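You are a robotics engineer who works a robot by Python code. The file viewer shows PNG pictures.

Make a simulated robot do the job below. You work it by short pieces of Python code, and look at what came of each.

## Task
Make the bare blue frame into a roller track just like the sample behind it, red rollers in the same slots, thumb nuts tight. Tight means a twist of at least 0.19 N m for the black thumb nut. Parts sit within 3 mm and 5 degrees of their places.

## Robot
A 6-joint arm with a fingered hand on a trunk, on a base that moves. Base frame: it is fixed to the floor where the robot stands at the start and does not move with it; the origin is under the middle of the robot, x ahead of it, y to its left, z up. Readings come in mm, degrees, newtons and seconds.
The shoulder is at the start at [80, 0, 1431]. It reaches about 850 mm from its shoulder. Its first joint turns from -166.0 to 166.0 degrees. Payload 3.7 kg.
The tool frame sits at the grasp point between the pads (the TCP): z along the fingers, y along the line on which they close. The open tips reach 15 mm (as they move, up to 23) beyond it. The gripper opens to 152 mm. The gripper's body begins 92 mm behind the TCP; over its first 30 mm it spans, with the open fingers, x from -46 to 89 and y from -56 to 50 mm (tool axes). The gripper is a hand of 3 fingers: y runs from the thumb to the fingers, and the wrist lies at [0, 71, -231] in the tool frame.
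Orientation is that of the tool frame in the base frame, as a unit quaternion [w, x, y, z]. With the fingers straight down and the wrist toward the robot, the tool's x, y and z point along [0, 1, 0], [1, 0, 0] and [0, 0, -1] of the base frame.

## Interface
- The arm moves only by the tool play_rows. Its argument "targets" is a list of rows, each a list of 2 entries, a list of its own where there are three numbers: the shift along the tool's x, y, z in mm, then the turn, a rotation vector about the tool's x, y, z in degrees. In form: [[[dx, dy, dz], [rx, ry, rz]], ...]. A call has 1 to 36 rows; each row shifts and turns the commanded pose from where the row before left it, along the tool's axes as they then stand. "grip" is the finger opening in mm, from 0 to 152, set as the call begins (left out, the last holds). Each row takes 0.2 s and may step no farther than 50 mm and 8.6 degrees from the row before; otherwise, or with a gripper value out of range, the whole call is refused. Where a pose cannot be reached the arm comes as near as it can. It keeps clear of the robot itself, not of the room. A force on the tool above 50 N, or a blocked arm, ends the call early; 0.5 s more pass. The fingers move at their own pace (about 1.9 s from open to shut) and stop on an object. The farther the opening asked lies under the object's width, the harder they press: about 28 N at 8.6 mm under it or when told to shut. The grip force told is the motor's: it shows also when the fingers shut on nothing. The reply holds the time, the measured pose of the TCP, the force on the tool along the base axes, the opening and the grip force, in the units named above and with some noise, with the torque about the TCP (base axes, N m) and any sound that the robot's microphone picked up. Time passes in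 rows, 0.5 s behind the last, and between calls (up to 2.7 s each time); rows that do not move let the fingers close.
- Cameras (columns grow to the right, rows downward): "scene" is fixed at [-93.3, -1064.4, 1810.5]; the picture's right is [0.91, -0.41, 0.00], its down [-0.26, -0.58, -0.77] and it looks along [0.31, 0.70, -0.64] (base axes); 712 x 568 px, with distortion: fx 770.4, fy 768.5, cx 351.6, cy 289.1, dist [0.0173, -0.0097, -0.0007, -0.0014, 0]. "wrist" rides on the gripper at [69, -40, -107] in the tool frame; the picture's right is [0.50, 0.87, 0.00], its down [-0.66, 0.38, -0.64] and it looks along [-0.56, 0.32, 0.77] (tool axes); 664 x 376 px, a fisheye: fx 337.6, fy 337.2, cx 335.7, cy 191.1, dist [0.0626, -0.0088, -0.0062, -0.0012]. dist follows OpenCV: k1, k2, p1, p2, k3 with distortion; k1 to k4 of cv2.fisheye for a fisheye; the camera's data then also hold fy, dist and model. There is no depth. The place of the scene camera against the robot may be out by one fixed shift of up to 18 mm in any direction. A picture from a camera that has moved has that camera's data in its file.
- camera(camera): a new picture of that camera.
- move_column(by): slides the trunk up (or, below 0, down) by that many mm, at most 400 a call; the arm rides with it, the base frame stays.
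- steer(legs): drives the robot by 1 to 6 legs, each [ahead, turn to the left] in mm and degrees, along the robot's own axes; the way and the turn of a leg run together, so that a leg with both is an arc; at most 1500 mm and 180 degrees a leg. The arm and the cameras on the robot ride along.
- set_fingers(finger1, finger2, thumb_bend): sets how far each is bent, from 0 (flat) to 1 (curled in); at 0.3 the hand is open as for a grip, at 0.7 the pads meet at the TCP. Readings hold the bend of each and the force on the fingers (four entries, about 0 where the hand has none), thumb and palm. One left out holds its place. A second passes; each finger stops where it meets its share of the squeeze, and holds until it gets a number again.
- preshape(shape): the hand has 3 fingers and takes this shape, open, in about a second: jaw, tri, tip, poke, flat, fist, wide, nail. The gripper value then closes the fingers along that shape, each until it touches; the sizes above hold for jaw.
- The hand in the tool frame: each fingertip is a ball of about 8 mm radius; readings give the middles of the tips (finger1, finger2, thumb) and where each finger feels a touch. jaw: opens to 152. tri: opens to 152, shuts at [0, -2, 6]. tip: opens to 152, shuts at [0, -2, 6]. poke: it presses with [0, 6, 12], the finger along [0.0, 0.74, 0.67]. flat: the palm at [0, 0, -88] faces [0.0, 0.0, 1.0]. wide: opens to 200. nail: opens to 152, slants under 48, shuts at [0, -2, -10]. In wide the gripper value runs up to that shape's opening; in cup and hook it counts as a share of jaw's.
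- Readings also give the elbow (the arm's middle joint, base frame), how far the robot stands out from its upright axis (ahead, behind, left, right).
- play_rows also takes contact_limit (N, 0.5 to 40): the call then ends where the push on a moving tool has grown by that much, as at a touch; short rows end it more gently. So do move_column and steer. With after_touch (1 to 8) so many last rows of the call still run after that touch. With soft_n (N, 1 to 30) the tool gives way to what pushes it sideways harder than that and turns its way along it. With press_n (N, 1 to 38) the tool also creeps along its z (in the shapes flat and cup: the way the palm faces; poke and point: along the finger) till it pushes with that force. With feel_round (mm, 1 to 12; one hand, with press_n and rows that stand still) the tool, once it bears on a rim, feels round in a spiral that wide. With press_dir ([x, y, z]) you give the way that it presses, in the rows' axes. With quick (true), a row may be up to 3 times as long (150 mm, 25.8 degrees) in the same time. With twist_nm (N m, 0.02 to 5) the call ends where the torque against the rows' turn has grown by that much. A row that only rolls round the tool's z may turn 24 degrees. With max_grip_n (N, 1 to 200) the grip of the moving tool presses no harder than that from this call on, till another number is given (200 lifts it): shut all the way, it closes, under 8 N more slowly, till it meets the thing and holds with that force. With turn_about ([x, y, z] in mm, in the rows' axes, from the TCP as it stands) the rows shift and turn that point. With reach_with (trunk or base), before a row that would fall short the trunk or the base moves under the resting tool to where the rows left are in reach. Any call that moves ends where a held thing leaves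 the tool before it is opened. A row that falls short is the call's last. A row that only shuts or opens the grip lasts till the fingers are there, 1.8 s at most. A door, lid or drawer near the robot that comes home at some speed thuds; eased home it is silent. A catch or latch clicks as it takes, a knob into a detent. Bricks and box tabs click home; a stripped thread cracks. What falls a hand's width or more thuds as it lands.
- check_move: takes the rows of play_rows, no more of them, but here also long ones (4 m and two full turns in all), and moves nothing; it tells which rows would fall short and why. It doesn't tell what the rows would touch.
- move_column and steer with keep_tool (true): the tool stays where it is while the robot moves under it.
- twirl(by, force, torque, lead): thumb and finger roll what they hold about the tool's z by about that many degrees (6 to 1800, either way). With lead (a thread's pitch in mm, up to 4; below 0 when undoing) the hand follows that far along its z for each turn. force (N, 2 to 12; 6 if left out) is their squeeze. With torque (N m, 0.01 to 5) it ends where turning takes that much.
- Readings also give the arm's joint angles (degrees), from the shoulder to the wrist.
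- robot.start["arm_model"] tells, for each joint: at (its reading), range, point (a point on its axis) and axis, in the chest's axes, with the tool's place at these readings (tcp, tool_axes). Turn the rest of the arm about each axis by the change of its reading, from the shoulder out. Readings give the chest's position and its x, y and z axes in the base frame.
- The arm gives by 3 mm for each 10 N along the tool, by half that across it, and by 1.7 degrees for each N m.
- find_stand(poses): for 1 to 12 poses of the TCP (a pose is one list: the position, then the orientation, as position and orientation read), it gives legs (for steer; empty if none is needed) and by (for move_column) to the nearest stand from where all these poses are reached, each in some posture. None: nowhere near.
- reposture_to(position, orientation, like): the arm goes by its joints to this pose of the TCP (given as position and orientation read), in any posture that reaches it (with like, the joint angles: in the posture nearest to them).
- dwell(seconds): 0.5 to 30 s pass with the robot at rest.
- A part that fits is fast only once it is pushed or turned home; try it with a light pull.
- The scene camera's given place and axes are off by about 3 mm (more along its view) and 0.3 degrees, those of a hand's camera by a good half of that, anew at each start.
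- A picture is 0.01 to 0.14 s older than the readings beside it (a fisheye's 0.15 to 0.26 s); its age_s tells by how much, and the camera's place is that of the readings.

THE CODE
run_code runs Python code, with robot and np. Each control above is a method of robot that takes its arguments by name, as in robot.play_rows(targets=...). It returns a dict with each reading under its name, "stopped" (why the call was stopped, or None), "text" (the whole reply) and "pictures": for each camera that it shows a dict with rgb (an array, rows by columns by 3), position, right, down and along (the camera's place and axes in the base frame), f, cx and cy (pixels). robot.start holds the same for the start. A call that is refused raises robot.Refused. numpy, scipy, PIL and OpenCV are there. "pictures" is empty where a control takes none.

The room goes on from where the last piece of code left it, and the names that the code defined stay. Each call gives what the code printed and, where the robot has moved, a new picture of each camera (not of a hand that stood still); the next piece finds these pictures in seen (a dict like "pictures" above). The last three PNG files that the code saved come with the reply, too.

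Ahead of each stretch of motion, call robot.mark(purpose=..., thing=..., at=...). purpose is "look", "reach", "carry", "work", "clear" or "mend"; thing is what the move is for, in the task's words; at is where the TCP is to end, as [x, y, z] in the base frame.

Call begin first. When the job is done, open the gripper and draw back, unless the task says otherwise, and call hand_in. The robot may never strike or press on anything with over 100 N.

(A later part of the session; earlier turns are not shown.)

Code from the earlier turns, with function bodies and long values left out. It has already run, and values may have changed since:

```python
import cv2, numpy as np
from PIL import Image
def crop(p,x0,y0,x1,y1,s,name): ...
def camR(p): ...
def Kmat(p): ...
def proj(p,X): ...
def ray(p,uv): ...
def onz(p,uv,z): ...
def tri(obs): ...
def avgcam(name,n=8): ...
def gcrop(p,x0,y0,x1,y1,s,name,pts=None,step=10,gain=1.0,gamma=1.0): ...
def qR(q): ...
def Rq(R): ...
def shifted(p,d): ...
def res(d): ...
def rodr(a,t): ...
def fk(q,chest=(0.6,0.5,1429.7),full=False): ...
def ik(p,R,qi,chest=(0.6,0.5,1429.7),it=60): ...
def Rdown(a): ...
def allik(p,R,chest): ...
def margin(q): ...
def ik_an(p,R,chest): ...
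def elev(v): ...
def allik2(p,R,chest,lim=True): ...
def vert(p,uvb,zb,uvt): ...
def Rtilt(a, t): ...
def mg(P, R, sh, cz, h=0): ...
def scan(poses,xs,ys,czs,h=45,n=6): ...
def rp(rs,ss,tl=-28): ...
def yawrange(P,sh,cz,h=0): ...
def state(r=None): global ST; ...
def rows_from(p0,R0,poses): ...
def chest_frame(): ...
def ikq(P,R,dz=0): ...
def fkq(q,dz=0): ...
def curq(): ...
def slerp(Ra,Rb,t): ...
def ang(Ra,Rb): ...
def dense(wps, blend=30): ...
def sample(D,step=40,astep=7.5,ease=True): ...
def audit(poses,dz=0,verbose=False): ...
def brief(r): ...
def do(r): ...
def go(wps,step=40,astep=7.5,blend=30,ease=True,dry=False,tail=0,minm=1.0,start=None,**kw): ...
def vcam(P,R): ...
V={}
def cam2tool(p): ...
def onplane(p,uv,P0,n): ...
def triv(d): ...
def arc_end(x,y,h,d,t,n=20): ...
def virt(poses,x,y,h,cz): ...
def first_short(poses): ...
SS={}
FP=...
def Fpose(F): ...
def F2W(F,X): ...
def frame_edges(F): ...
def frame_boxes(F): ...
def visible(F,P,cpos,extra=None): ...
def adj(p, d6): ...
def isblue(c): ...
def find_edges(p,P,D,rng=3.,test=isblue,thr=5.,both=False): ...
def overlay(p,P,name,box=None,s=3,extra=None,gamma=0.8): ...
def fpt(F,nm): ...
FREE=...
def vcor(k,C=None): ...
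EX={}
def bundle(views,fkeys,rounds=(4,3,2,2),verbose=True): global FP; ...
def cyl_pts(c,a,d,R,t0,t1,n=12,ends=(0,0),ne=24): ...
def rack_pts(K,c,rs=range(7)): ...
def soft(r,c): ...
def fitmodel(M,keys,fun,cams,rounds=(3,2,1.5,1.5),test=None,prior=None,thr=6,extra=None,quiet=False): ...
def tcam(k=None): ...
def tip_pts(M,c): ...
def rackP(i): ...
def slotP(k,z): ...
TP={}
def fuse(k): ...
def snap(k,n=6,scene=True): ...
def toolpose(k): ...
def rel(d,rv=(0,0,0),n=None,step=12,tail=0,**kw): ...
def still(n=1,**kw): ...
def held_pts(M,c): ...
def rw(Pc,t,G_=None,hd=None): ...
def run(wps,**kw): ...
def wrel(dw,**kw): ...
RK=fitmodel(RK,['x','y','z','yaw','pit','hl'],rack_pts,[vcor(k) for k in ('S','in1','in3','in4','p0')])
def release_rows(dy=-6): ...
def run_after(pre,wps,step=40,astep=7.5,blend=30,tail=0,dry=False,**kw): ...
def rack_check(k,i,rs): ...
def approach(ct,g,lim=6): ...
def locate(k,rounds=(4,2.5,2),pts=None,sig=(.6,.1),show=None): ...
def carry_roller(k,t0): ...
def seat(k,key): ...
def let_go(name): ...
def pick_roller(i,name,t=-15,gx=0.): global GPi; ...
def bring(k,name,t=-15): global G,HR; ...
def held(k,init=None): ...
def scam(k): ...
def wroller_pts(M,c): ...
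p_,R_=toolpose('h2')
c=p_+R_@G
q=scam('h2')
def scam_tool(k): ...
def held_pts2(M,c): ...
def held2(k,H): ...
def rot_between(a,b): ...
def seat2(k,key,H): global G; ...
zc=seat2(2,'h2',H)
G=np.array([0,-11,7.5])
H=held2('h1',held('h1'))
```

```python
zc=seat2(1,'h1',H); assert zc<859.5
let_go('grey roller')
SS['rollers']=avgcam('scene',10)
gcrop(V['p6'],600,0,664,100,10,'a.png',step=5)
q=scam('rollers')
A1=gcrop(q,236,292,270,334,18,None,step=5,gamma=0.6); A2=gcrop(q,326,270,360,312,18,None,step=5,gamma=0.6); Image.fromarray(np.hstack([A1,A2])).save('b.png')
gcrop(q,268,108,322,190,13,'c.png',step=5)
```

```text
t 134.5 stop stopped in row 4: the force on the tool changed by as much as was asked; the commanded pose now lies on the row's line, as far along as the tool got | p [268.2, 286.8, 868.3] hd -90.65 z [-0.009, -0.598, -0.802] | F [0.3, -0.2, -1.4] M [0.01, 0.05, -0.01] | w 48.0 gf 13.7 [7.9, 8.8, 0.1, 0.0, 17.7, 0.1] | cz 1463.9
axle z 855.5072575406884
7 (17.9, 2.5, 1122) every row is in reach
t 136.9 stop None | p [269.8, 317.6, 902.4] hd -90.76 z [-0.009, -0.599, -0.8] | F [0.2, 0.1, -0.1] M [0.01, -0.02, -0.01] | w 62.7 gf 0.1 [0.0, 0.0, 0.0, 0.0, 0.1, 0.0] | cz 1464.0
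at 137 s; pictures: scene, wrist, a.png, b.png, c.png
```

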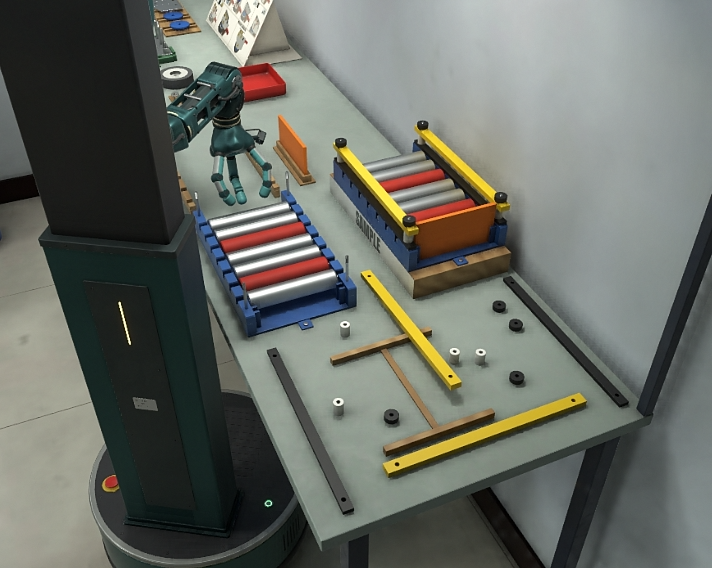

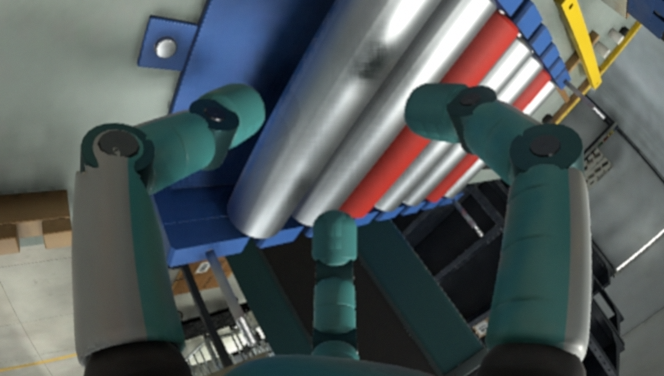

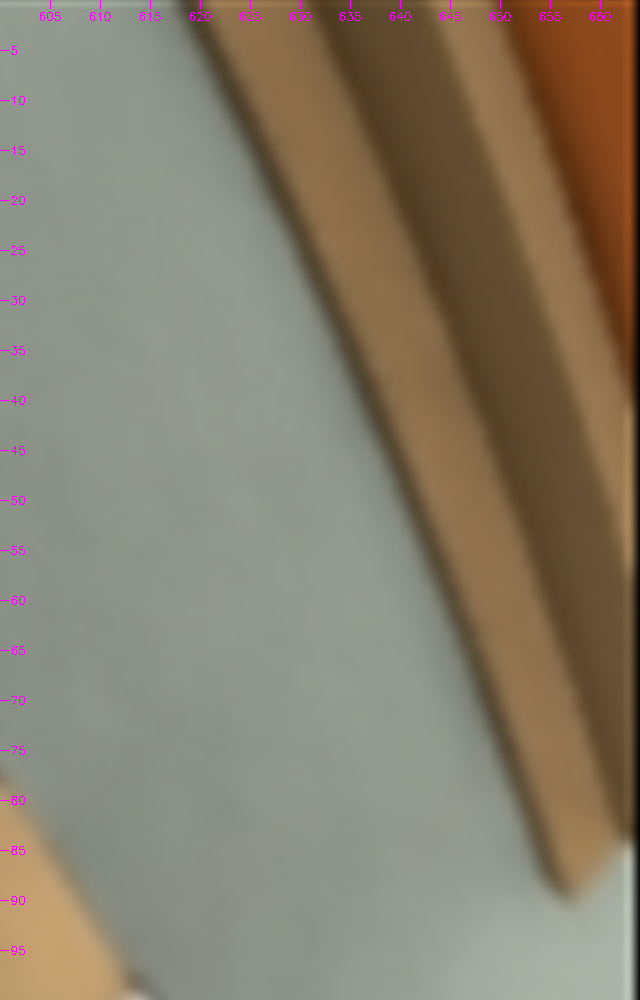

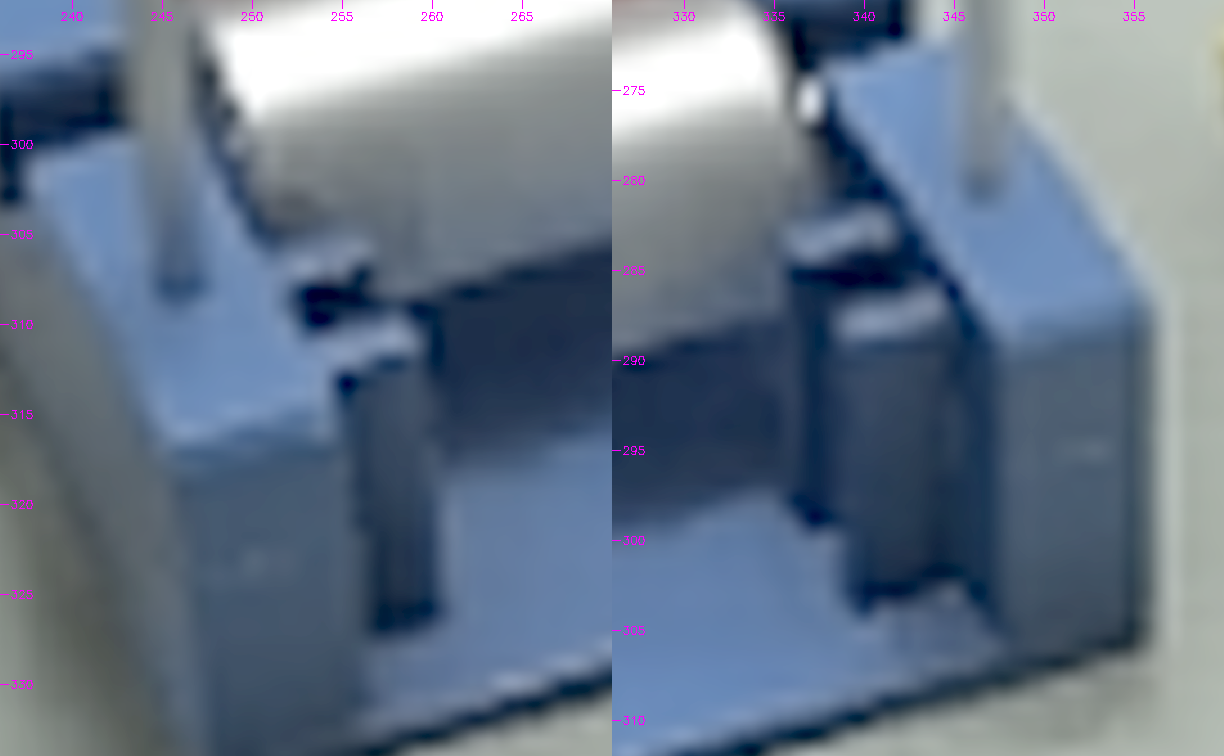

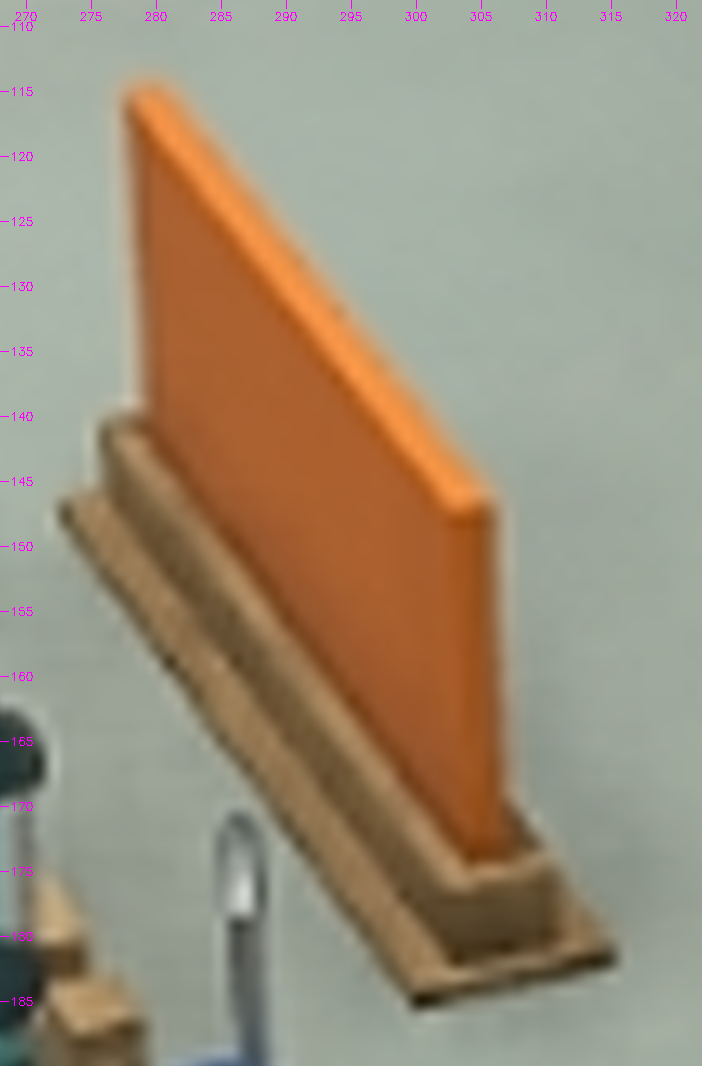

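```python
def rbox(ks): return [((-88,(4-k)*44-16,22),(88,(4-k)*44+16,54)) for k in ks]
EX.update({'h6':rbox([7]),'h5':rbox([7,6]),'h4b':rbox([7,6,5]),'h3':rbox([7,6,5,4]),'h2':rbox(range(3,8)),'h1':rbox(range(2,8)),'p3':rbox([7,6,5,4]),'p2':rbox(range(3,8)),'p1':rbox(range(2,8)),'p4':rbox([7,6,5])})
BV=['S','st','in1','in3','in4','p0','h7','h4b','h3','h2','h1','p3','p2','p1']
import time; t0=time.time()
FP['zs']=32.
bundle(BV,[k for k in FP if k not in ('zs',)],rounds=(2.5,2)); print(time.time()-t0)
```

```text
S edges 385 med 0.12 view None {'bFL': [0.3, 0.8]}
st edges 38 med 0.21 view [ 0.47  0.39 -0.18 -0.06 -0.01 -0.03] {'b1a': [-0.8, -0.1]}
in1 edges 307 med 0.22 view [ 6.83 -1.57 -0.14 -0.2   1.62 -0.86] {'cFRit': [-1.3, 1.5], 'tNR': [0.6, 0.8]}
in3 edges 272 med 0.23 view [ 0.5   0.2   0.6   0.    0.   -0.01] {}
in4 edges 275 med 0.21 view [ 0.18 -0.55  0.07  0.   -0.   -0.07] {'cFRo': [-0.0, -1.0], 'bFR': [-1.1, -0.5], 'bNR': [-1.2, -1.1]}
p0 edges 53 med 0.34 view [-0.5   0.36 -0.22 -0.05 -0.06  0.03] {}
h7 edges 28 med 0.23 view [ 0.08  0.59 -0.42  0.01 -0.04 -0.08] {}
h4b edges 70 med 0.23 view [-0.31  0.24 -0.31  0.02 -0.03 -0.01] {}
h3 edges 89 med 0.22 view [ 0.23  0.22 -0.05 -0.02  0.01 -0.02] {}
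h2 edges 108 med 0.21 view [-0.54 -0.61  0.99  0.04 -0.07  0.03] {}
h1 edges 117 med 0.20 view [ 0.28 -0.02 -0.1   0.05  0.04  0.05] {}
p3 edges 183 med 0.25 view [-0.06 -0.19 -0.34  0.05  0.05  0.04] {}
p2 edges 199 med 0.16 view [ 0.06  0.02  0.62 -0.03  0.07  0.04] {}
p1 edges 216 med 0.20 view [-0.36 -0.23 -0.38 -0.03  0.08  0.04] {}
{'cx': (267.25, 0.68), 'cy': (161.16, 0.55), 'yaw': (-0.74, 0.06), 'z0': (819.62, 0.71), 'Wi': (92.41, 0.13), 'Wo': (110.45, 0.15), 'Lh': (189.83, 0.3), 'H': (49.26, 0.2), 'tf': (5.48, 0.23), 'pit': (44.03, 0.07), 'v0': (0.04, 0.17), 'ws': (11.96, 0.24), 'wc': (12.57, 0.22), 'us': (101.43, 0.23), 'vs': (164.61, 0.3), 'Hs': (109.44, 0.33)}
mount [ 0.18  2.57  1.74 -0.01  0.17  0.08] [0.54 0.56 0.63 0.04 0.06 0.05] scene [-10.64   3.23   1.29   0.05   0.22   0.14]
{'tabF': [269.8, 363.5, 824.7], 'y1a': [431.9, 31.5, 833.0], 's1': [322.8, -93.3, 844.4], 's2': [234.8, -263.0, 843.5], 'b1a': [181.0, -100.0, 826.7], 'snut': [494.0, -7.6, 978.7], 's4': [512.7, -260.5, 844.2], 'y2b': [601.9, -413.7, 831.1], 'y1b': [427.4, -298.8, 856.0], 's3': [472.5, -239.1, 844.1]}
44.72461652755737
at 137 s; pictures: none, as the robot has not moved
```

```python
def box_pts(c,o,R,h,n=(10,10,10),skip=None):
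    # edges of a box (centre o, axes R, half sizes h) that border a face turned toward the camera at c
    cl=R.T@(np.array(c)-o); P=[];D=[]
    for ax in range(3):
        a,b=[i for i in range(3) if i!=ax]
        for sa in (-1,1):
            for sb in (-1,1):
                vis=(sa*cl[a]>h[a]) or (sb*cl[b]>h[b])
                for t in (np.arange(n[ax])+.5)/n[ax]*2-1:
                    x=np.zeros(3); x[ax]=t*h[ax]*0.96; x[a]=sa*h[a]; x[b]=sb*h[b]
                    hide=(not vis) or (skip is not None and skip(x))
                    P.append(o+R@x); D.append(R[:,ax]*(np.nan if hide else 1))
    return np.array(P),np.array(D)
_fe=find_edges
def find_edges(p,P,D,*a,**k):
    bad=np.isnan(D).any(1); D=np.where(bad[:,None],1.,D); out=list(_fe(p,P,D,*a,**k)); out[0]=out[0]&~bad; return out
def vis_only(PD): return PD[0][~np.isnan(PD[1]).any(1)]
def Rz(a): return rodr(np.array([0,0,1.]),np.radians(a))
def isorange(c): return (c[...,0]>c[...,1]*1.45)&(c[...,1]>c[...,2]*1.25)&(c[...,0]>50)
def plate_pts(M,c):
    R=Rz(M['yaw'])@rodr(np.array([1.,0,0]),np.radians(M['lean'])); top=np.array([M['x'],M['y'],M['zt']])
    return box_pts(c,top-R[:,2]*M['hh'],R,(M['hw'],M['ht'],M['hh']),(16,2,12),skip=lambda x:x[2]<-M['hh']+M.get('hid',25))
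q=scam('rollers'); q0_=vcor('S')
print(tri([(q0_,(304.3,146.6)),(vcor('in1'),(260.5,17.5))]))
PLT=dict(x=458.,y=527.,zt=912.,yaw=89.3,lean=0.,hw=89.,ht=4.,hh=45.)
PLT=fitmodel(PLT,['x','y','zt','hw','ht','yaw'],plate_pts,[q0_,vcor('in1')],rounds=(4,3,2),test=isorange,prior={'yaw':.2})
overlay(q0_,vis_only(plate_pts(PLT,q0_['position'])),'a.png',(268,108,322,190),10); overlay(vcor('in1'),vis_only(plate_pts(PLT,vcor('in1')['position'])),'b.png',(220,0,290,40),12)
# sample frame
SF=dict(FP); SF.update(cx=594.,cy=157.,z0=866.)
def sf_pts(M,c):
    P,D=frame_edges(M); m=visible(M,P,c,rbox(range(1,8))+[((s*101-9,-185,50),(s*101+9,185,56)) for s in (-1,1)]+[((s*101-10,-185,80),(s*101+10,185,90)) for s in (-1,1)]+[((-90,-170,0),(90,-160,95))]); return P,np.where(m[:,None],D,np.nan)
print(onz(q0_,[(408.3,249.3),(408.2,270.5)],916),onz(q0_,[(408.2,270.5),(505,245.5)],866))
for k,uv in (('NL',(408.6,218.6)),('NR',(500.3,195.3)),('FL',(340.2,140)),('FR',(422.2,123))): print(k,onz(q0_,uv,977.9))
print(tri([(q0_,(340.2,140)),(vcor('in1'),(435,151.3))]),tri([(q0_,(422.2,123)),(vcor('in1'),(636,18.5))]))
```

```text
(array([456.75, 436.8 , 914.39]), [array([ 0., -0.]), array([-0.1,  0. ])])
 n 61 med 0.08; n 7 med 0.16;
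{'x': (457.82, 0.25), 'y': (523.86, 0.78), 'zt': (913.98, 0.51), 'hw': (88.15, 0.86), 'ht': (4.02, 0.13), 'yaw': (89.27, 0.15)}
[[490.28 -20.22 916.  ]
 [459.35 -78.8  916.  ]] [[490.92 -23.69 866.  ]
 [710.34 -32.3  866.  ]]
NL [[494.77  -6.53 977.9 ]]
NR [[697.32  -9.5  977.9 ]]
FL [[499.47 325.01 977.9 ]]
FR [[701.21 320.37 977.9 ]]
(array([499.14, 323.03, 979.24]), [array([ 0.2, -0.1]), array([-0.8,  0.1])]) (array([701.6 , 320.22, 978.79]), [array([ 0.2, -0.4]), array([-1.1, -0. ])])
at 137 s; pictures: a.png, b.png
```

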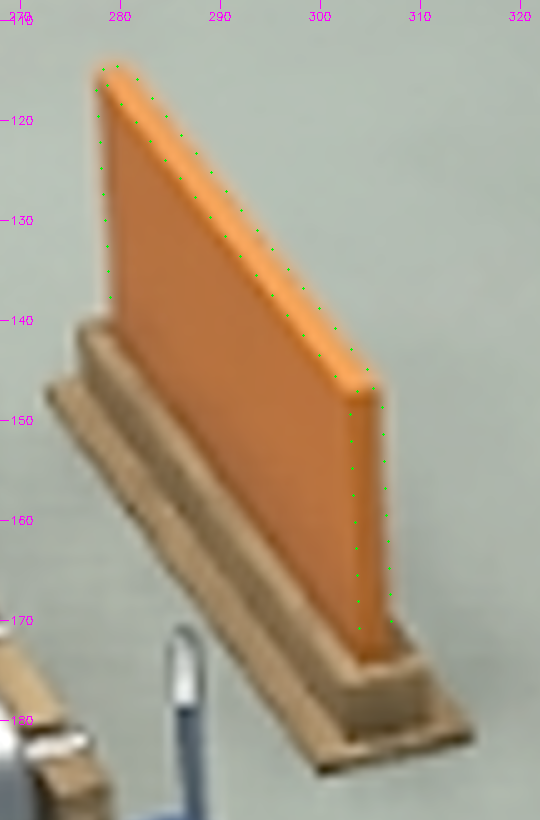

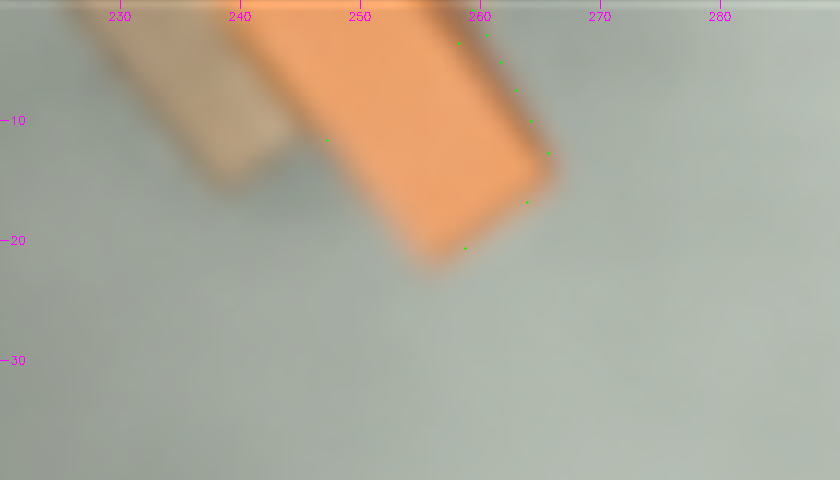

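```python
SF=dict(FP); SF.update(cx=598.,cy=157.,z0=869.5,yaw=-0.74)
SF=fitmodel(SF,['cx','cy','z0'],sf_pts,[q0_,vcor('in1')],rounds=(3,2),test=isblue,extra=lambda m:np.ravel([fpt(m,'tNL')-FREE['snut'],fpt(m,'tFL')-[499.1,323,979.2],fpt(m,'tFR')-[701.6,320.2,978.8]])/0.5)
def isyellow(c): return (c[...,0]>c[...,2]*1.6)&(c[...,1]>c[...,2]*1.45)&(c[...,1]>c[...,0]*0.72)&(c[...,0]>60)
def srail(M,c):
    o,R=Fpose(SF); out=[box_pts(c,o+R@[s*SF['us'],0,M['zt']-M['ht']],R,(M['hw'],M['hl'],M['ht']),(3,30,2)) for s in (-1,1)]
    return np.vstack([a for a,b in out]),np.vstack([b for a,b in out])
cams=[q0_,vcor('in1'),vcor('st')]
SR=fitmodel(dict(zt=94.,ht=5.,hw=10.,hl=187.),['zt','ht','hw','hl'],srail,cams,rounds=(5,3,2),test=isyellow)
def snuts(M,c):
    o,R=Fpose(SF); out=[cyl_pts(c,o+R@[s*SF['us'],e*SF['vs'],0],R[:,2],M['R'],M['zb'],M['zt'],3,(1,2),24) for s in (-1,1) for e in (-1,1)]
    return np.vstack([a for a,b in out]),np.vstack([b for a,b in out])
isdark=lambda c: c.max(-1)<75
SN=fitmodel(dict(R=13.,zb=96.,zt=108.),['R','zb','zt'],snuts,cams,rounds=(4,3,2),test=isdark)
def splate(M,c):
    o,R=Fpose(SF); return box_pts(c,o+R@[M['u'],M['v'],M['zt']-45],R,(M['hw'],4,45),(20,2,12),skip=lambda x:x[2]<-5 and abs(x[0])>80)
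SP=fitmodel(dict(u=0.,v=-165.,zt=95.,hw=88.5),['v','zt','hw'],splate,[q0_,vcor('st')],rounds=(4,3,2),test=isorange)
allp=lambda c:np.vstack([vis_only(srail(SR,c)),snuts(SN,c)[0],vis_only(splate(SP,c))])
overlay(q0_,allp(q0_['position']),'a.png',(385,180,520,290),9); p=vcor('in1'); overlay(p,allp(p['position']),'b.png',(380,80,480,180),9)
p=vcor('st'); overlay(p,allp(p['position']),'c.png',(150,210,360,320),6)
```

```text
n 143 med 0.19; n 18 med 0.10;
{'cx': (598.65, 0.11), 'cy': (156.69, 0.13), 'z0': (869.91, 0.16)}
 n 189 med 0.12; n 130 med 0.76; n 115 med 0.46;
{'zt': (95.01, 0.09), 'ht': (5.67, 0.1), 'hw': (10.88, 0.05), 'hl': (184.43, 0.19)}
code29:3: RuntimeWarning: invalid value encountered in sqrt
  c=np.array(c,float);a=np.array(a,float);d=np.array(d,float); w=c-a; w-=d*(w@d); L=np.linalg.norm(w); nn=w/L; b=np.cross(d,nn); ca=R/L; sa=np.sqrt(1-ca*ca)
 n 150 med 0.21; n 108 med 0.45; n 41 med 0.37;
{'R': (12.39, 0.07), 'zb': (98.64, 0.13), 'zt': (109.06, 0.08)}
 n 68 med 0.05; n 34 med 0.13;
{'v': (-164.57, 0.16), 'zt': (93.23, 0.12), 'hw': (89.8, 0.18)}
at 137 s; pictures: a.png, b.png, c.png
```

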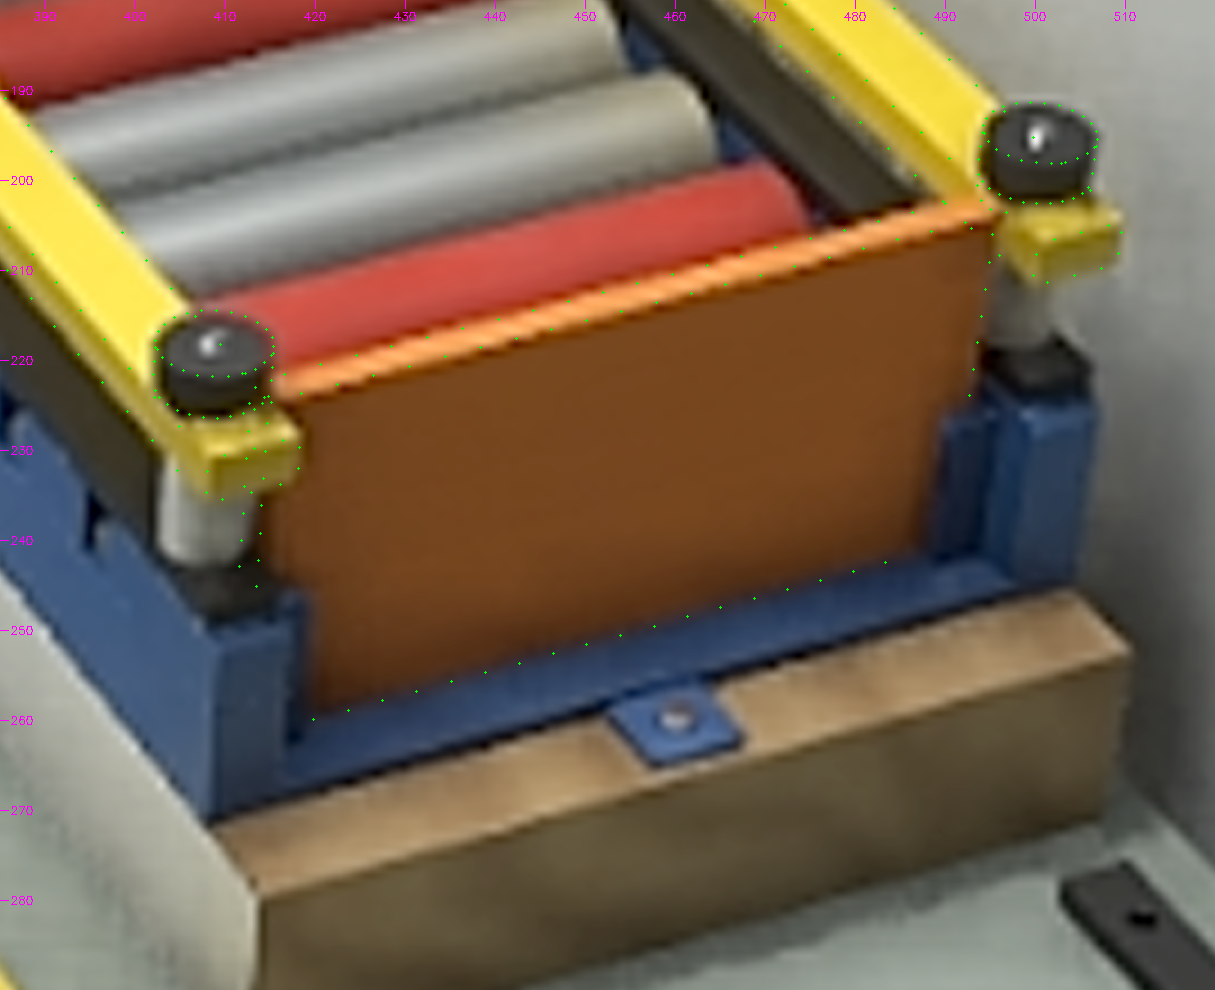

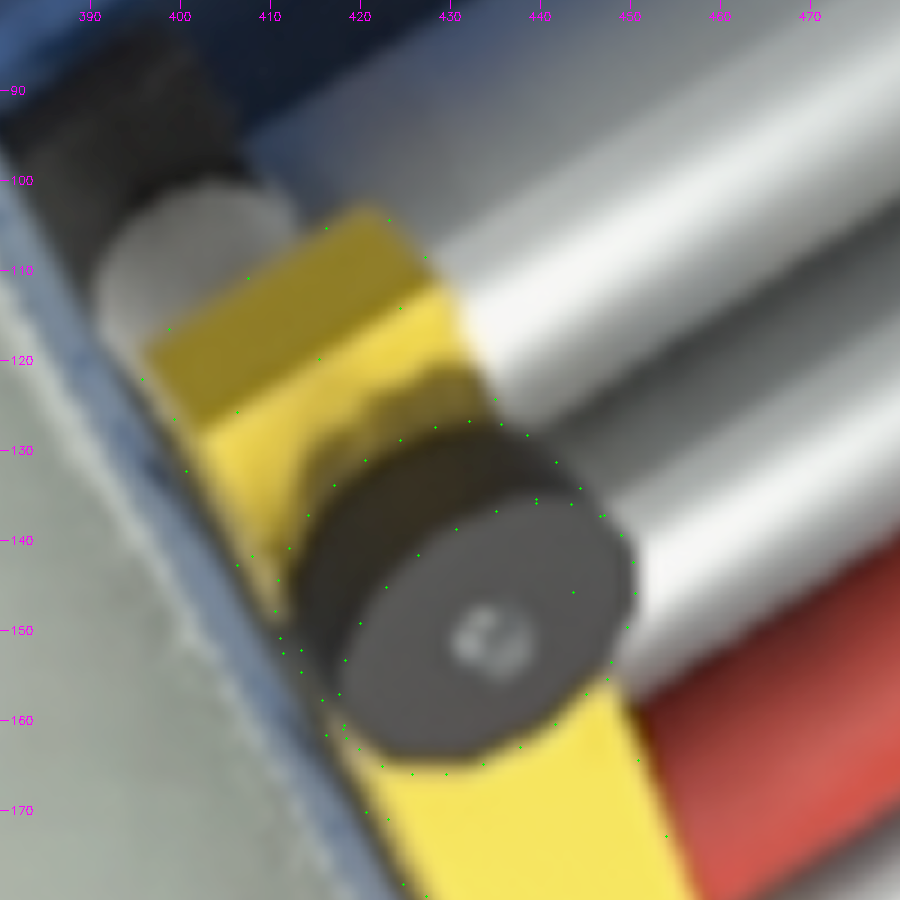

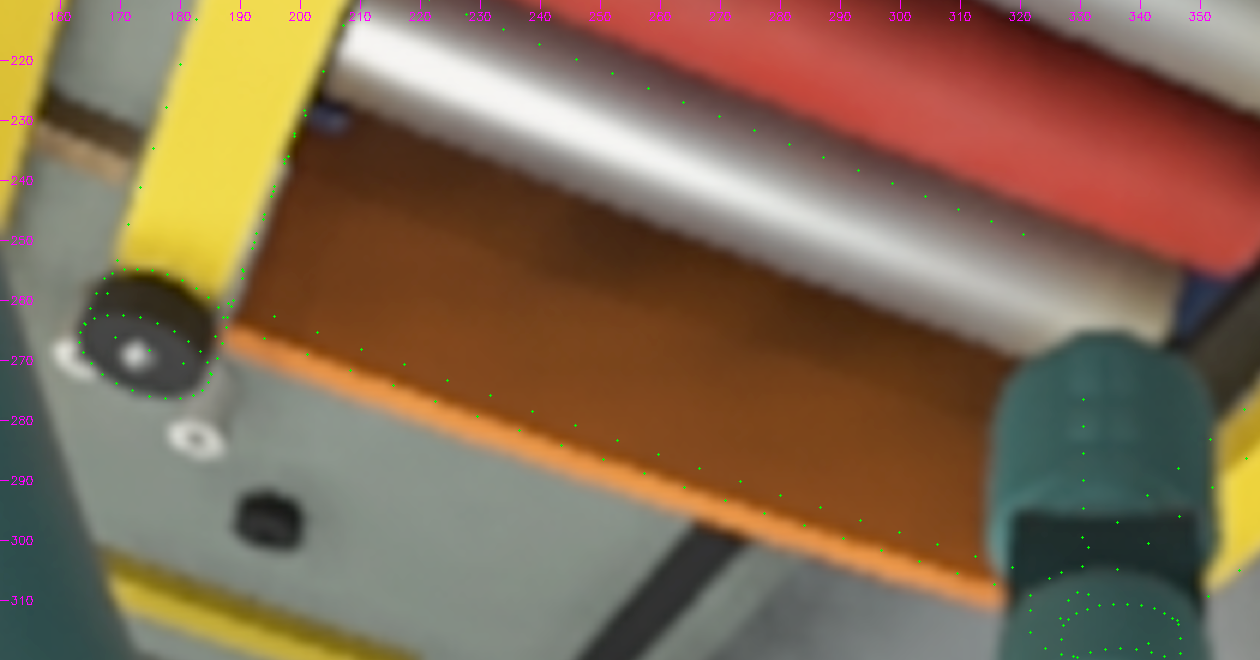

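```python
def qs(P,hd,sh,cz,h=0):
    m,q=mg(P,Rdown(hd),sh,cz,h); return None if q is None else q.round(0).astype(int).tolist()
for sh in [(80,-50),(80,-120),(120,-120),(80,-190),(120,-190),(40,-150)]:
    print(sh)
    for nm,P,hd,cz in [('L 0',(166,162,946),0,1478),('L 180',(166,162,946),180,1478),('R 180',(368,160,946),180,1478),('R 0',(368,160,946),0,1478),('b1 0',(177,-266,833),0,1478),('b1 0 up',(177,-266,880),0,1478),('b1 180',(177,-266,833),180,1478),('y1 180',(430,-133,850),180,1450),('y2 90',(436,-412,833),90,1400),('b2 180',(684,-265,833),180,1250),('b2 120',(684,-265,833),120,1250)]:
        print('    ',nm,qs(P,hd,sh,cz))
q0_=vcor('S'); gcrop(q0_,300,500,420,568,8,'a.png',gamma=0.55)
print(onz(q0_,[(349,542),(368,536)],790))
```

```text
(80, -50)
     L 0 [-54, -5, 112, 40, -126, 72]
     L 180 [-86, -14, 120, -41, -100, -103]
     R 180 [-44, 1, 105, -27, -77, -137]
     R 0 [-30, 20, 79, 26, -132, 42]
     b1 0 [52, -3, 84, -32, -106, -55]
     b1 0 up [52, -4, 96, -34, -115, -61]
     b1 180 [83, -12, 93, 41, -79, 90]
     y1 180 [17, -1, 93, 13, -54, 159]
     y2 90 [39, 30, 54, -35, -61, -119]
     b2 180 [22, 62, 24, 18, -49, 151]
     b2 120 None
(80, -120)
     L 0 [-61, 4, 101, 41, -120, 77]
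     L 180 [-87, -2, 109, -41, -101, -103]
     R 180 [-52, 10, 94, -31, -79, -129]
     R 0 [-38, 28, 66, 28, -124, 48]
     b1 0 [41, -11, 93, -27, -112, -44]
     b1 0 up [41, -13, 104, -29, -121, -50]
     b1 180 [80, -23, 101, 41, -75, 90]
     y1 180 [3, -3, 95, 2, -52, 177]
     y2 90 [32, 21, 69, -35, -71, -116]
     b2 180 [15, 51, 46, 11, -59, 162]
     b2 120 [8, 61, 25, -34, -63, -119]
(120, -120)
     L 0 [-67, 2, 105, 42, -117, 83]
     L 180 [-95, -2, 109, -42, -106, -97]
     R 180 [-58, 6, 99, -33, -82, -125]
     R 0 [-41, 22, 76, 32, -126, 54]
     b1 0 [49, -16, 96, -30, -107, -51]
     b1 0 up [49, -17, 108, -32, -116, -57]
     b1 180 [95, -23, 102, 40, -84, 78]
     y1 180 [3, -10, 101, 3, -52, 176]
     y2 90 [35, 15, 79, -34, -72, -121]
     b2 180 [16, 42, 65, 11, -69, 163]
     b2 120 [9, 47, 56, -31, -77, -129]
(80, -190)
     L 0 [-66, 15, 87, 40, -114, 79]
     L 180 [-87, 9, 95, -41, -99, -101]
     R 180 [-58, 20, 80, -34, -78, -121]
     R 0 [-44, 40, 45, 29, -113, 49]
     b1 0 [24, -17, 98, -17, -117, -27]
     b1 0 up [24, -19, 109, -19, -126, -31]
     b1 180 [71, -34, 106, 42, -65, 93]
     y1 180 [-12, -2, 94, -9, -53, -165]
     y2 90 [23, 15, 79, -37, -79, -111]
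     b2 180 [8, 47, 54, 6, -62, 171]
     b2 120 [1, 58, 33, -36, -71, -115]
(120, -190)
     L 0 [-72, 12, 90, 41, -112, 84]
     L 180 [-94, 9, 95, -41, -103, -96]
     R 180 [-63, 16, 85, -35, -82, -118]
     R 0 [-48, 32, 59, 32, -116, 56]
     b1 0 [31, -23, 101, -21, -113, -33]
     b1 0 up [31, -25, 113, -23, -122, -37]
     b1 180 [100, -34, 107, 40, -83, 71]
     y1 180 [-13, -9, 100, -11, -53, -163]
     y2 90 [26, 9, 88, -36, -79, -114]
     b2 180 [9, 39, 71, 6, -71, 171]
     b2 120 [1, 45, 59, -34, -82, -123]
(40, -150)
     L 0 [-58, 12, 91, 39, -120, 73]
     L 180 [-80, 3, 102, -39, -96, -108]
     R 180 [-50, 18, 82, -31, -74, -128]
     R 0 [-38, 41, 42, 26, -114, 42]
     b1 0 [29, -9, 90, -21, -117, -33]
     b1 0 up [29, -10, 102, -23, -126, -37]
     b1 180 [60, -25, 103, 39, -61, 105]
     y1 180 [-3, 4, 87, -3, -51, -176]
     y2 90 [26, 26, 62, -37, -72, -109]
     b2 180 None
     b2 120 None
[[ 157.5  -479.27  790.  ]
 [ 187.36 -481.85  790.  ]]
at 137 s; pictures: a.png
```

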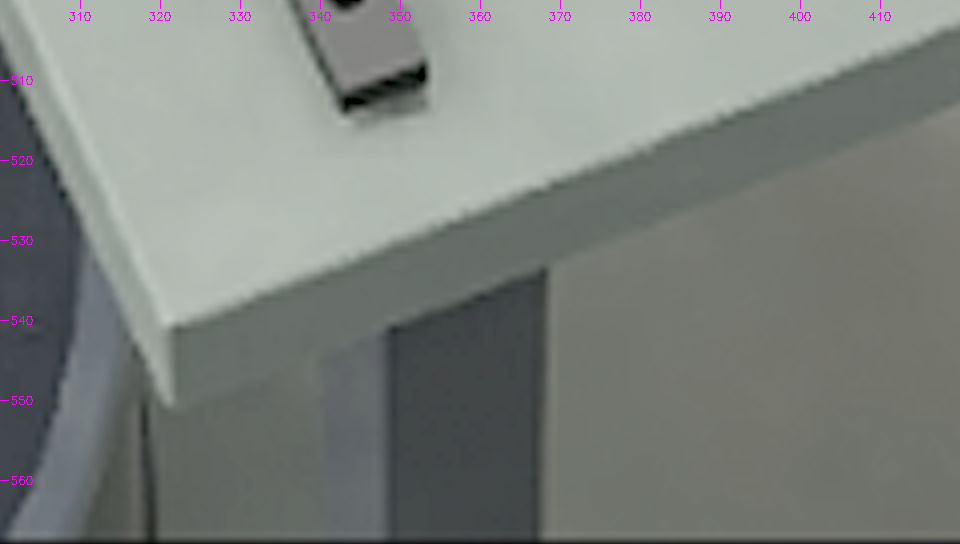

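```python
HP=240-0.73
Pgp=np.array([PLT['x'],PLT['y'],PLT['zt']-14.]); print(Pgp)
robot.mark(purpose='reach',thing='orange end plate',at=Pgp.tolist())
wps=[(np.array([305,430,950.]),Rtilt(262,-18)),(np.array([430,515,962.]),Rdown(HP+3)),(Pgp+[0,0,45],Rdown(HP))]
r=run(wps,blend=50,tail=2,grip=56); snap('pp'); print(r['fingertips'],r['bend'],r['joint angles'])
p=vcor('pp'); PL2=fitmodel(PLT,['x','y','zt','hw','ht','yaw','lean'],plate_pts,[p,vcor('S'),vcor('in1')],rounds=(6,4,2),test=isorange,prior={'yaw':.5,'lean':1})
overlay(p,vis_only(plate_pts(PL2,p['position'])),'a.png',(0,0,664,376),2,extra=PL2['_ed'][0][1])
```

```text
[457.82 523.86 899.98]
rows 10 audit (17.2, 6.5, 1121)
t 139.4 stop None | p [457.3, 522.7, 944.2] hd -120.63 z [-0.001, -0.004, -1.0] | F [-0.8, 0.6, 0.1] M [0.01, 0.02, 0.02] | w 55.6 gf 0.0 [0.0, 0.0, 0.0, 0.1, 0.0, 0.0] | cz 1465.0
pp cam-read [ 0.38  1.37 -0.81] [-0.13 -0.18 -0.04]
[[30.5, 17.4, 6.2], [-31.2, 18.7, 5.5], [0.1, -36.6, 6.5]] [0.56, 0.56, 0.55] [24.0, 17.0, 0.0, 86.3, 17.9, -67.7, 152.1]
 n 22 med 0.12; n 62 med 0.14; n 6 med 0.80;
{'x': (456.64, 0.12), 'y': (523.99, 0.25), 'zt': (916.19, 0.22), 'hw': (87.69, 0.26), 'ht': (4.01, 0.08), 'yaw': (89.26, 0.11), 'lean': (-0.77, 0.31)}
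at 139 s; pictures: scene, wrist, a.png
```

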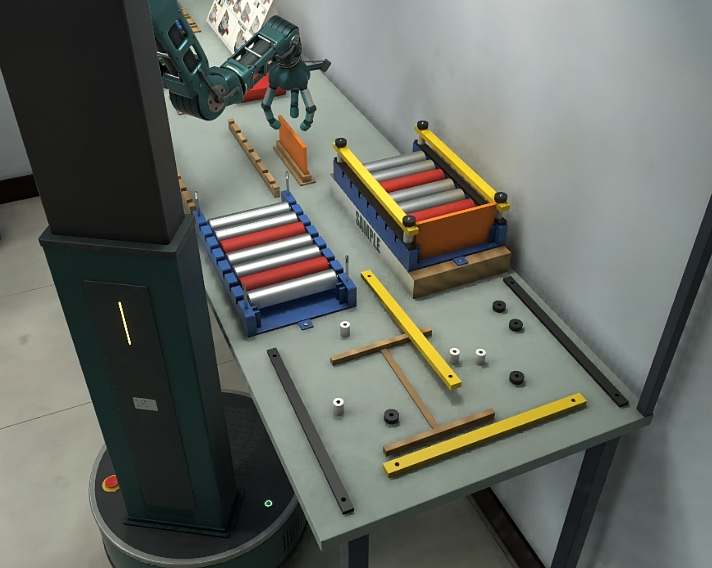

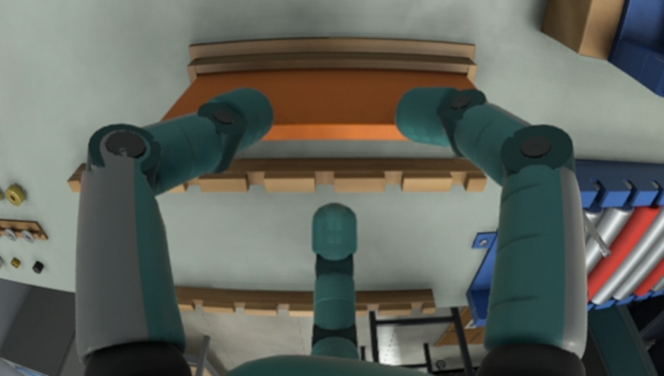

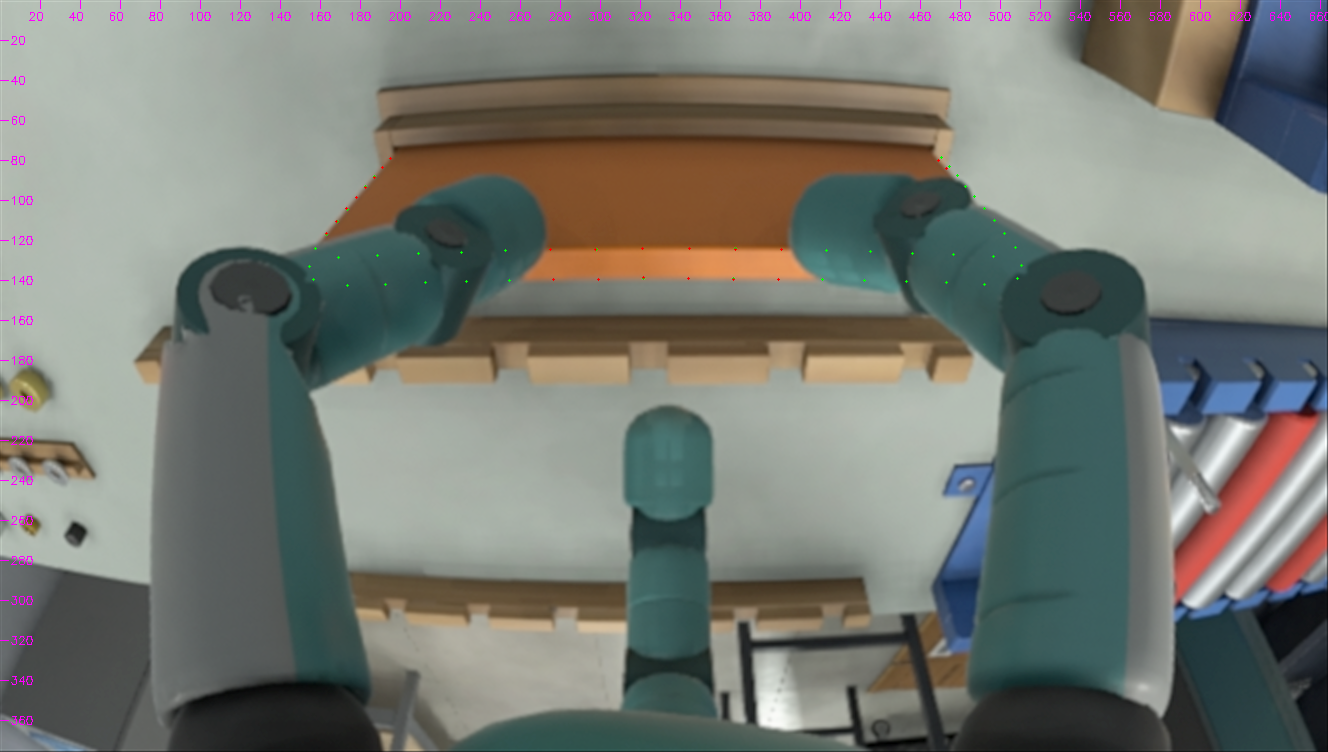

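```python
p_,R_=TP['pp']; print(p_)
r=wrel([457.0-p_[0],524-p_[1],901-p_[2]],step=15)
bend=lambda r_: 0.3+(84-r_)/190.
r=do(robot.set_fingers(finger1=bend(22),finger2=0.74,thumb_bend=bend(22))); print(r['text'])
```

```text
[457.49 523.39 943.8 ]
t 140.4 stop None | p [458.1, 524.0, 900.7] hd -120.49 z [-0.001, -0.004, -1.0] | F [-0.3, 0.1, -0.7] M [0.01, 0.01, 0.01] | w 55.6 gf 0.0 [0.1, 0.1, 0.0, 0.0, 0.1, 0.0] | cz 1465.0
t 141.7 stop None | p [457.8, 523.9, 901.0] hd -120.49 z [-0.001, -0.004, -1.0] | F [0.0, 0.8, 0.3] M [-0.03, 0.0, 0.02] | w 26.4 gf 0.1 [0.0, 0.1, 0.0, 0.0, 0.0, 0.0] | cz 1465.0
time_s: 141.7
position: [457.8, 523.9, 901.0]
orientation: [0.002, 0.965, -0.263, 0.0]
ft_force: [0.0, 0.8, 0.3]
mean force: [0.24, 0.12, 0.14]
moment: [-0.03, 0.0, 0.02]
gripper_width: 26.4
finger_force: 0.1
shape: fingers
bend: [0.62, 0.65, 0.62]
finger forces: [0.0, 0.1, 0.0, 0.0, 0.0, 0.0]
fingertips: [[21.2, 12.0, 4.8], [-15.1, 9.1, 5.3], [-0.6, -23.8, 5.7]]
joint angles: [23.8, 16.7, 0.0, 77.3, 19.3, -58.8, 148.9]
elbow: [203.8, 319.0, 1149.9]
trunk travel left (down, up): [-826.0, 14.0]
robot x, y, heading: [50.1, 182.6, 56.9]
stands out: [580.0, 268.0, 304.0, 304.0]
chest position: [48.6, 180.3, 1465.0]
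chest axes: [[0.5448, 0.8386, -0.0001], [-0.8386, 0.5448, 0.0001], [0.0001, 0.0, 1.0]]
stops so far: 1
at 142 s; pictures: scene, wrist
```

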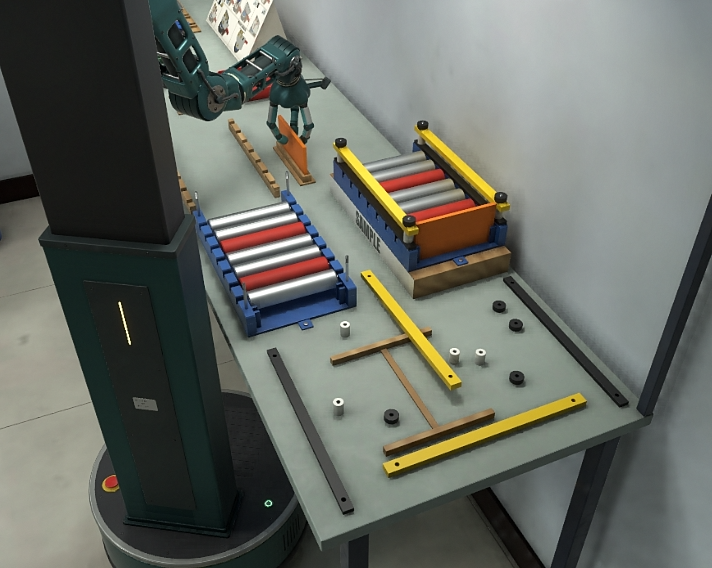

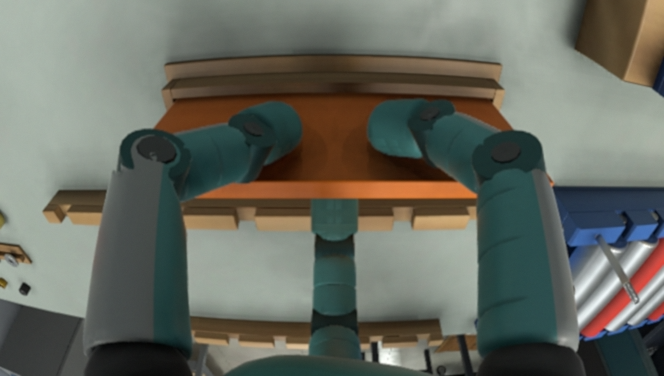

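```python
r=do(robot.dwell(seconds=1.0)); print(r['bend'],r['fingertips'],r.get('touch'))
```

```text
t 142.7 stop None | p [457.8, 523.9, 901.2] hd -120.63 z [-0.001, -0.002, -1.0] | F [-0.1, 0.3, 1.0] M [0.01, -0.01, -0.02] | w 26.4 gf 3.9 [1.6, 3.6, 0.1, 0.0, 2.1, 0.1] | cz 1465.0
[0.62, 0.7, 0.62] [[21.2, 12.0, 6.6], [-7.7, 5.0, 4.4], [0.3, -23.7, 6.5]] [[15.3, 14.9, 6.2], [-2.6, 0.8, 5.4], [-6.1, -19.6, 5.3]]
at 143 s; pictures: scene, wrist
```

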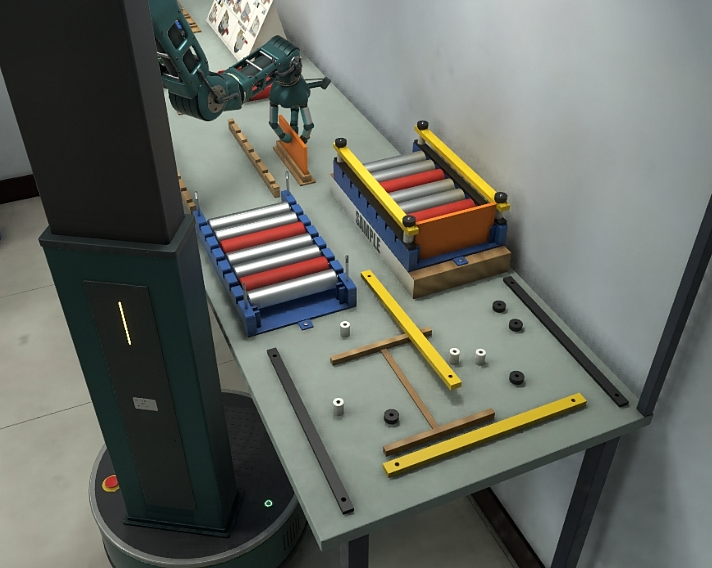

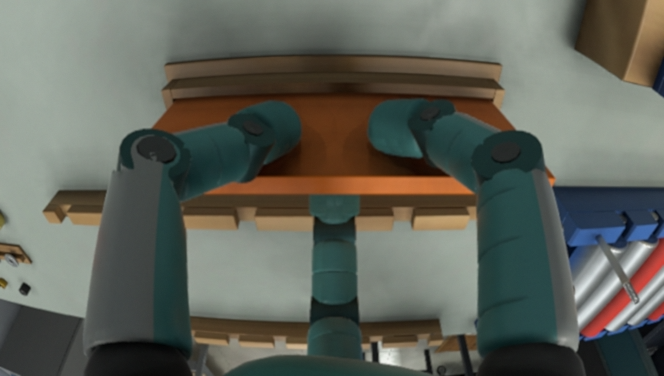

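```python
r=still(1,max_grip_n=24); print(r['bend'],r['fingertips'])
r=do(robot.set_fingers(finger1=0.645,finger2=0.8,thumb_bend=0.645)); print(r['bend'],r['fingertips'],r.get('touch'))
```

```text
t 143.4 stop None | p [457.6, 523.8, 900.6] hd -120.49 z [-0.001, -0.004, -1.0] | F [-1.4, 0.6, 0.6] M [-0.03, -0.01, -0.01] | w 26.8 gf 3.9 [1.9, 3.8, 0.1, 0.0, 1.8, 0.0] | cz 1465.0
[0.62, 0.7, 0.61] [[21.0, 12.4, 4.5], [-7.7, 5.0, 4.4], [-0.1, -23.6, 5.5]]
t 144.7 stop None | p [457.6, 523.8, 900.6] hd -120.49 z [-0.001, -0.004, -1.0] | F [0.5, 0.8, -0.4] M [-0.01, 0.0, 0.0] | w 22.7 gf 9.4 [3.8, 9.5, 0.0, 0.0, 5.6, 0.0] | cz 1465.0
[0.63, 0.7, 0.63] [[19.0, 11.0, 5.5], [-8.1, 3.7, 3.6], [-0.6, -21.0, 5.6]] [[14.2, 13.7, 6.0], [-3.3, 2.1, 3.8], [-5.3, -17.8, 5.6]]
at 145 s; pictures: scene, wrist
```

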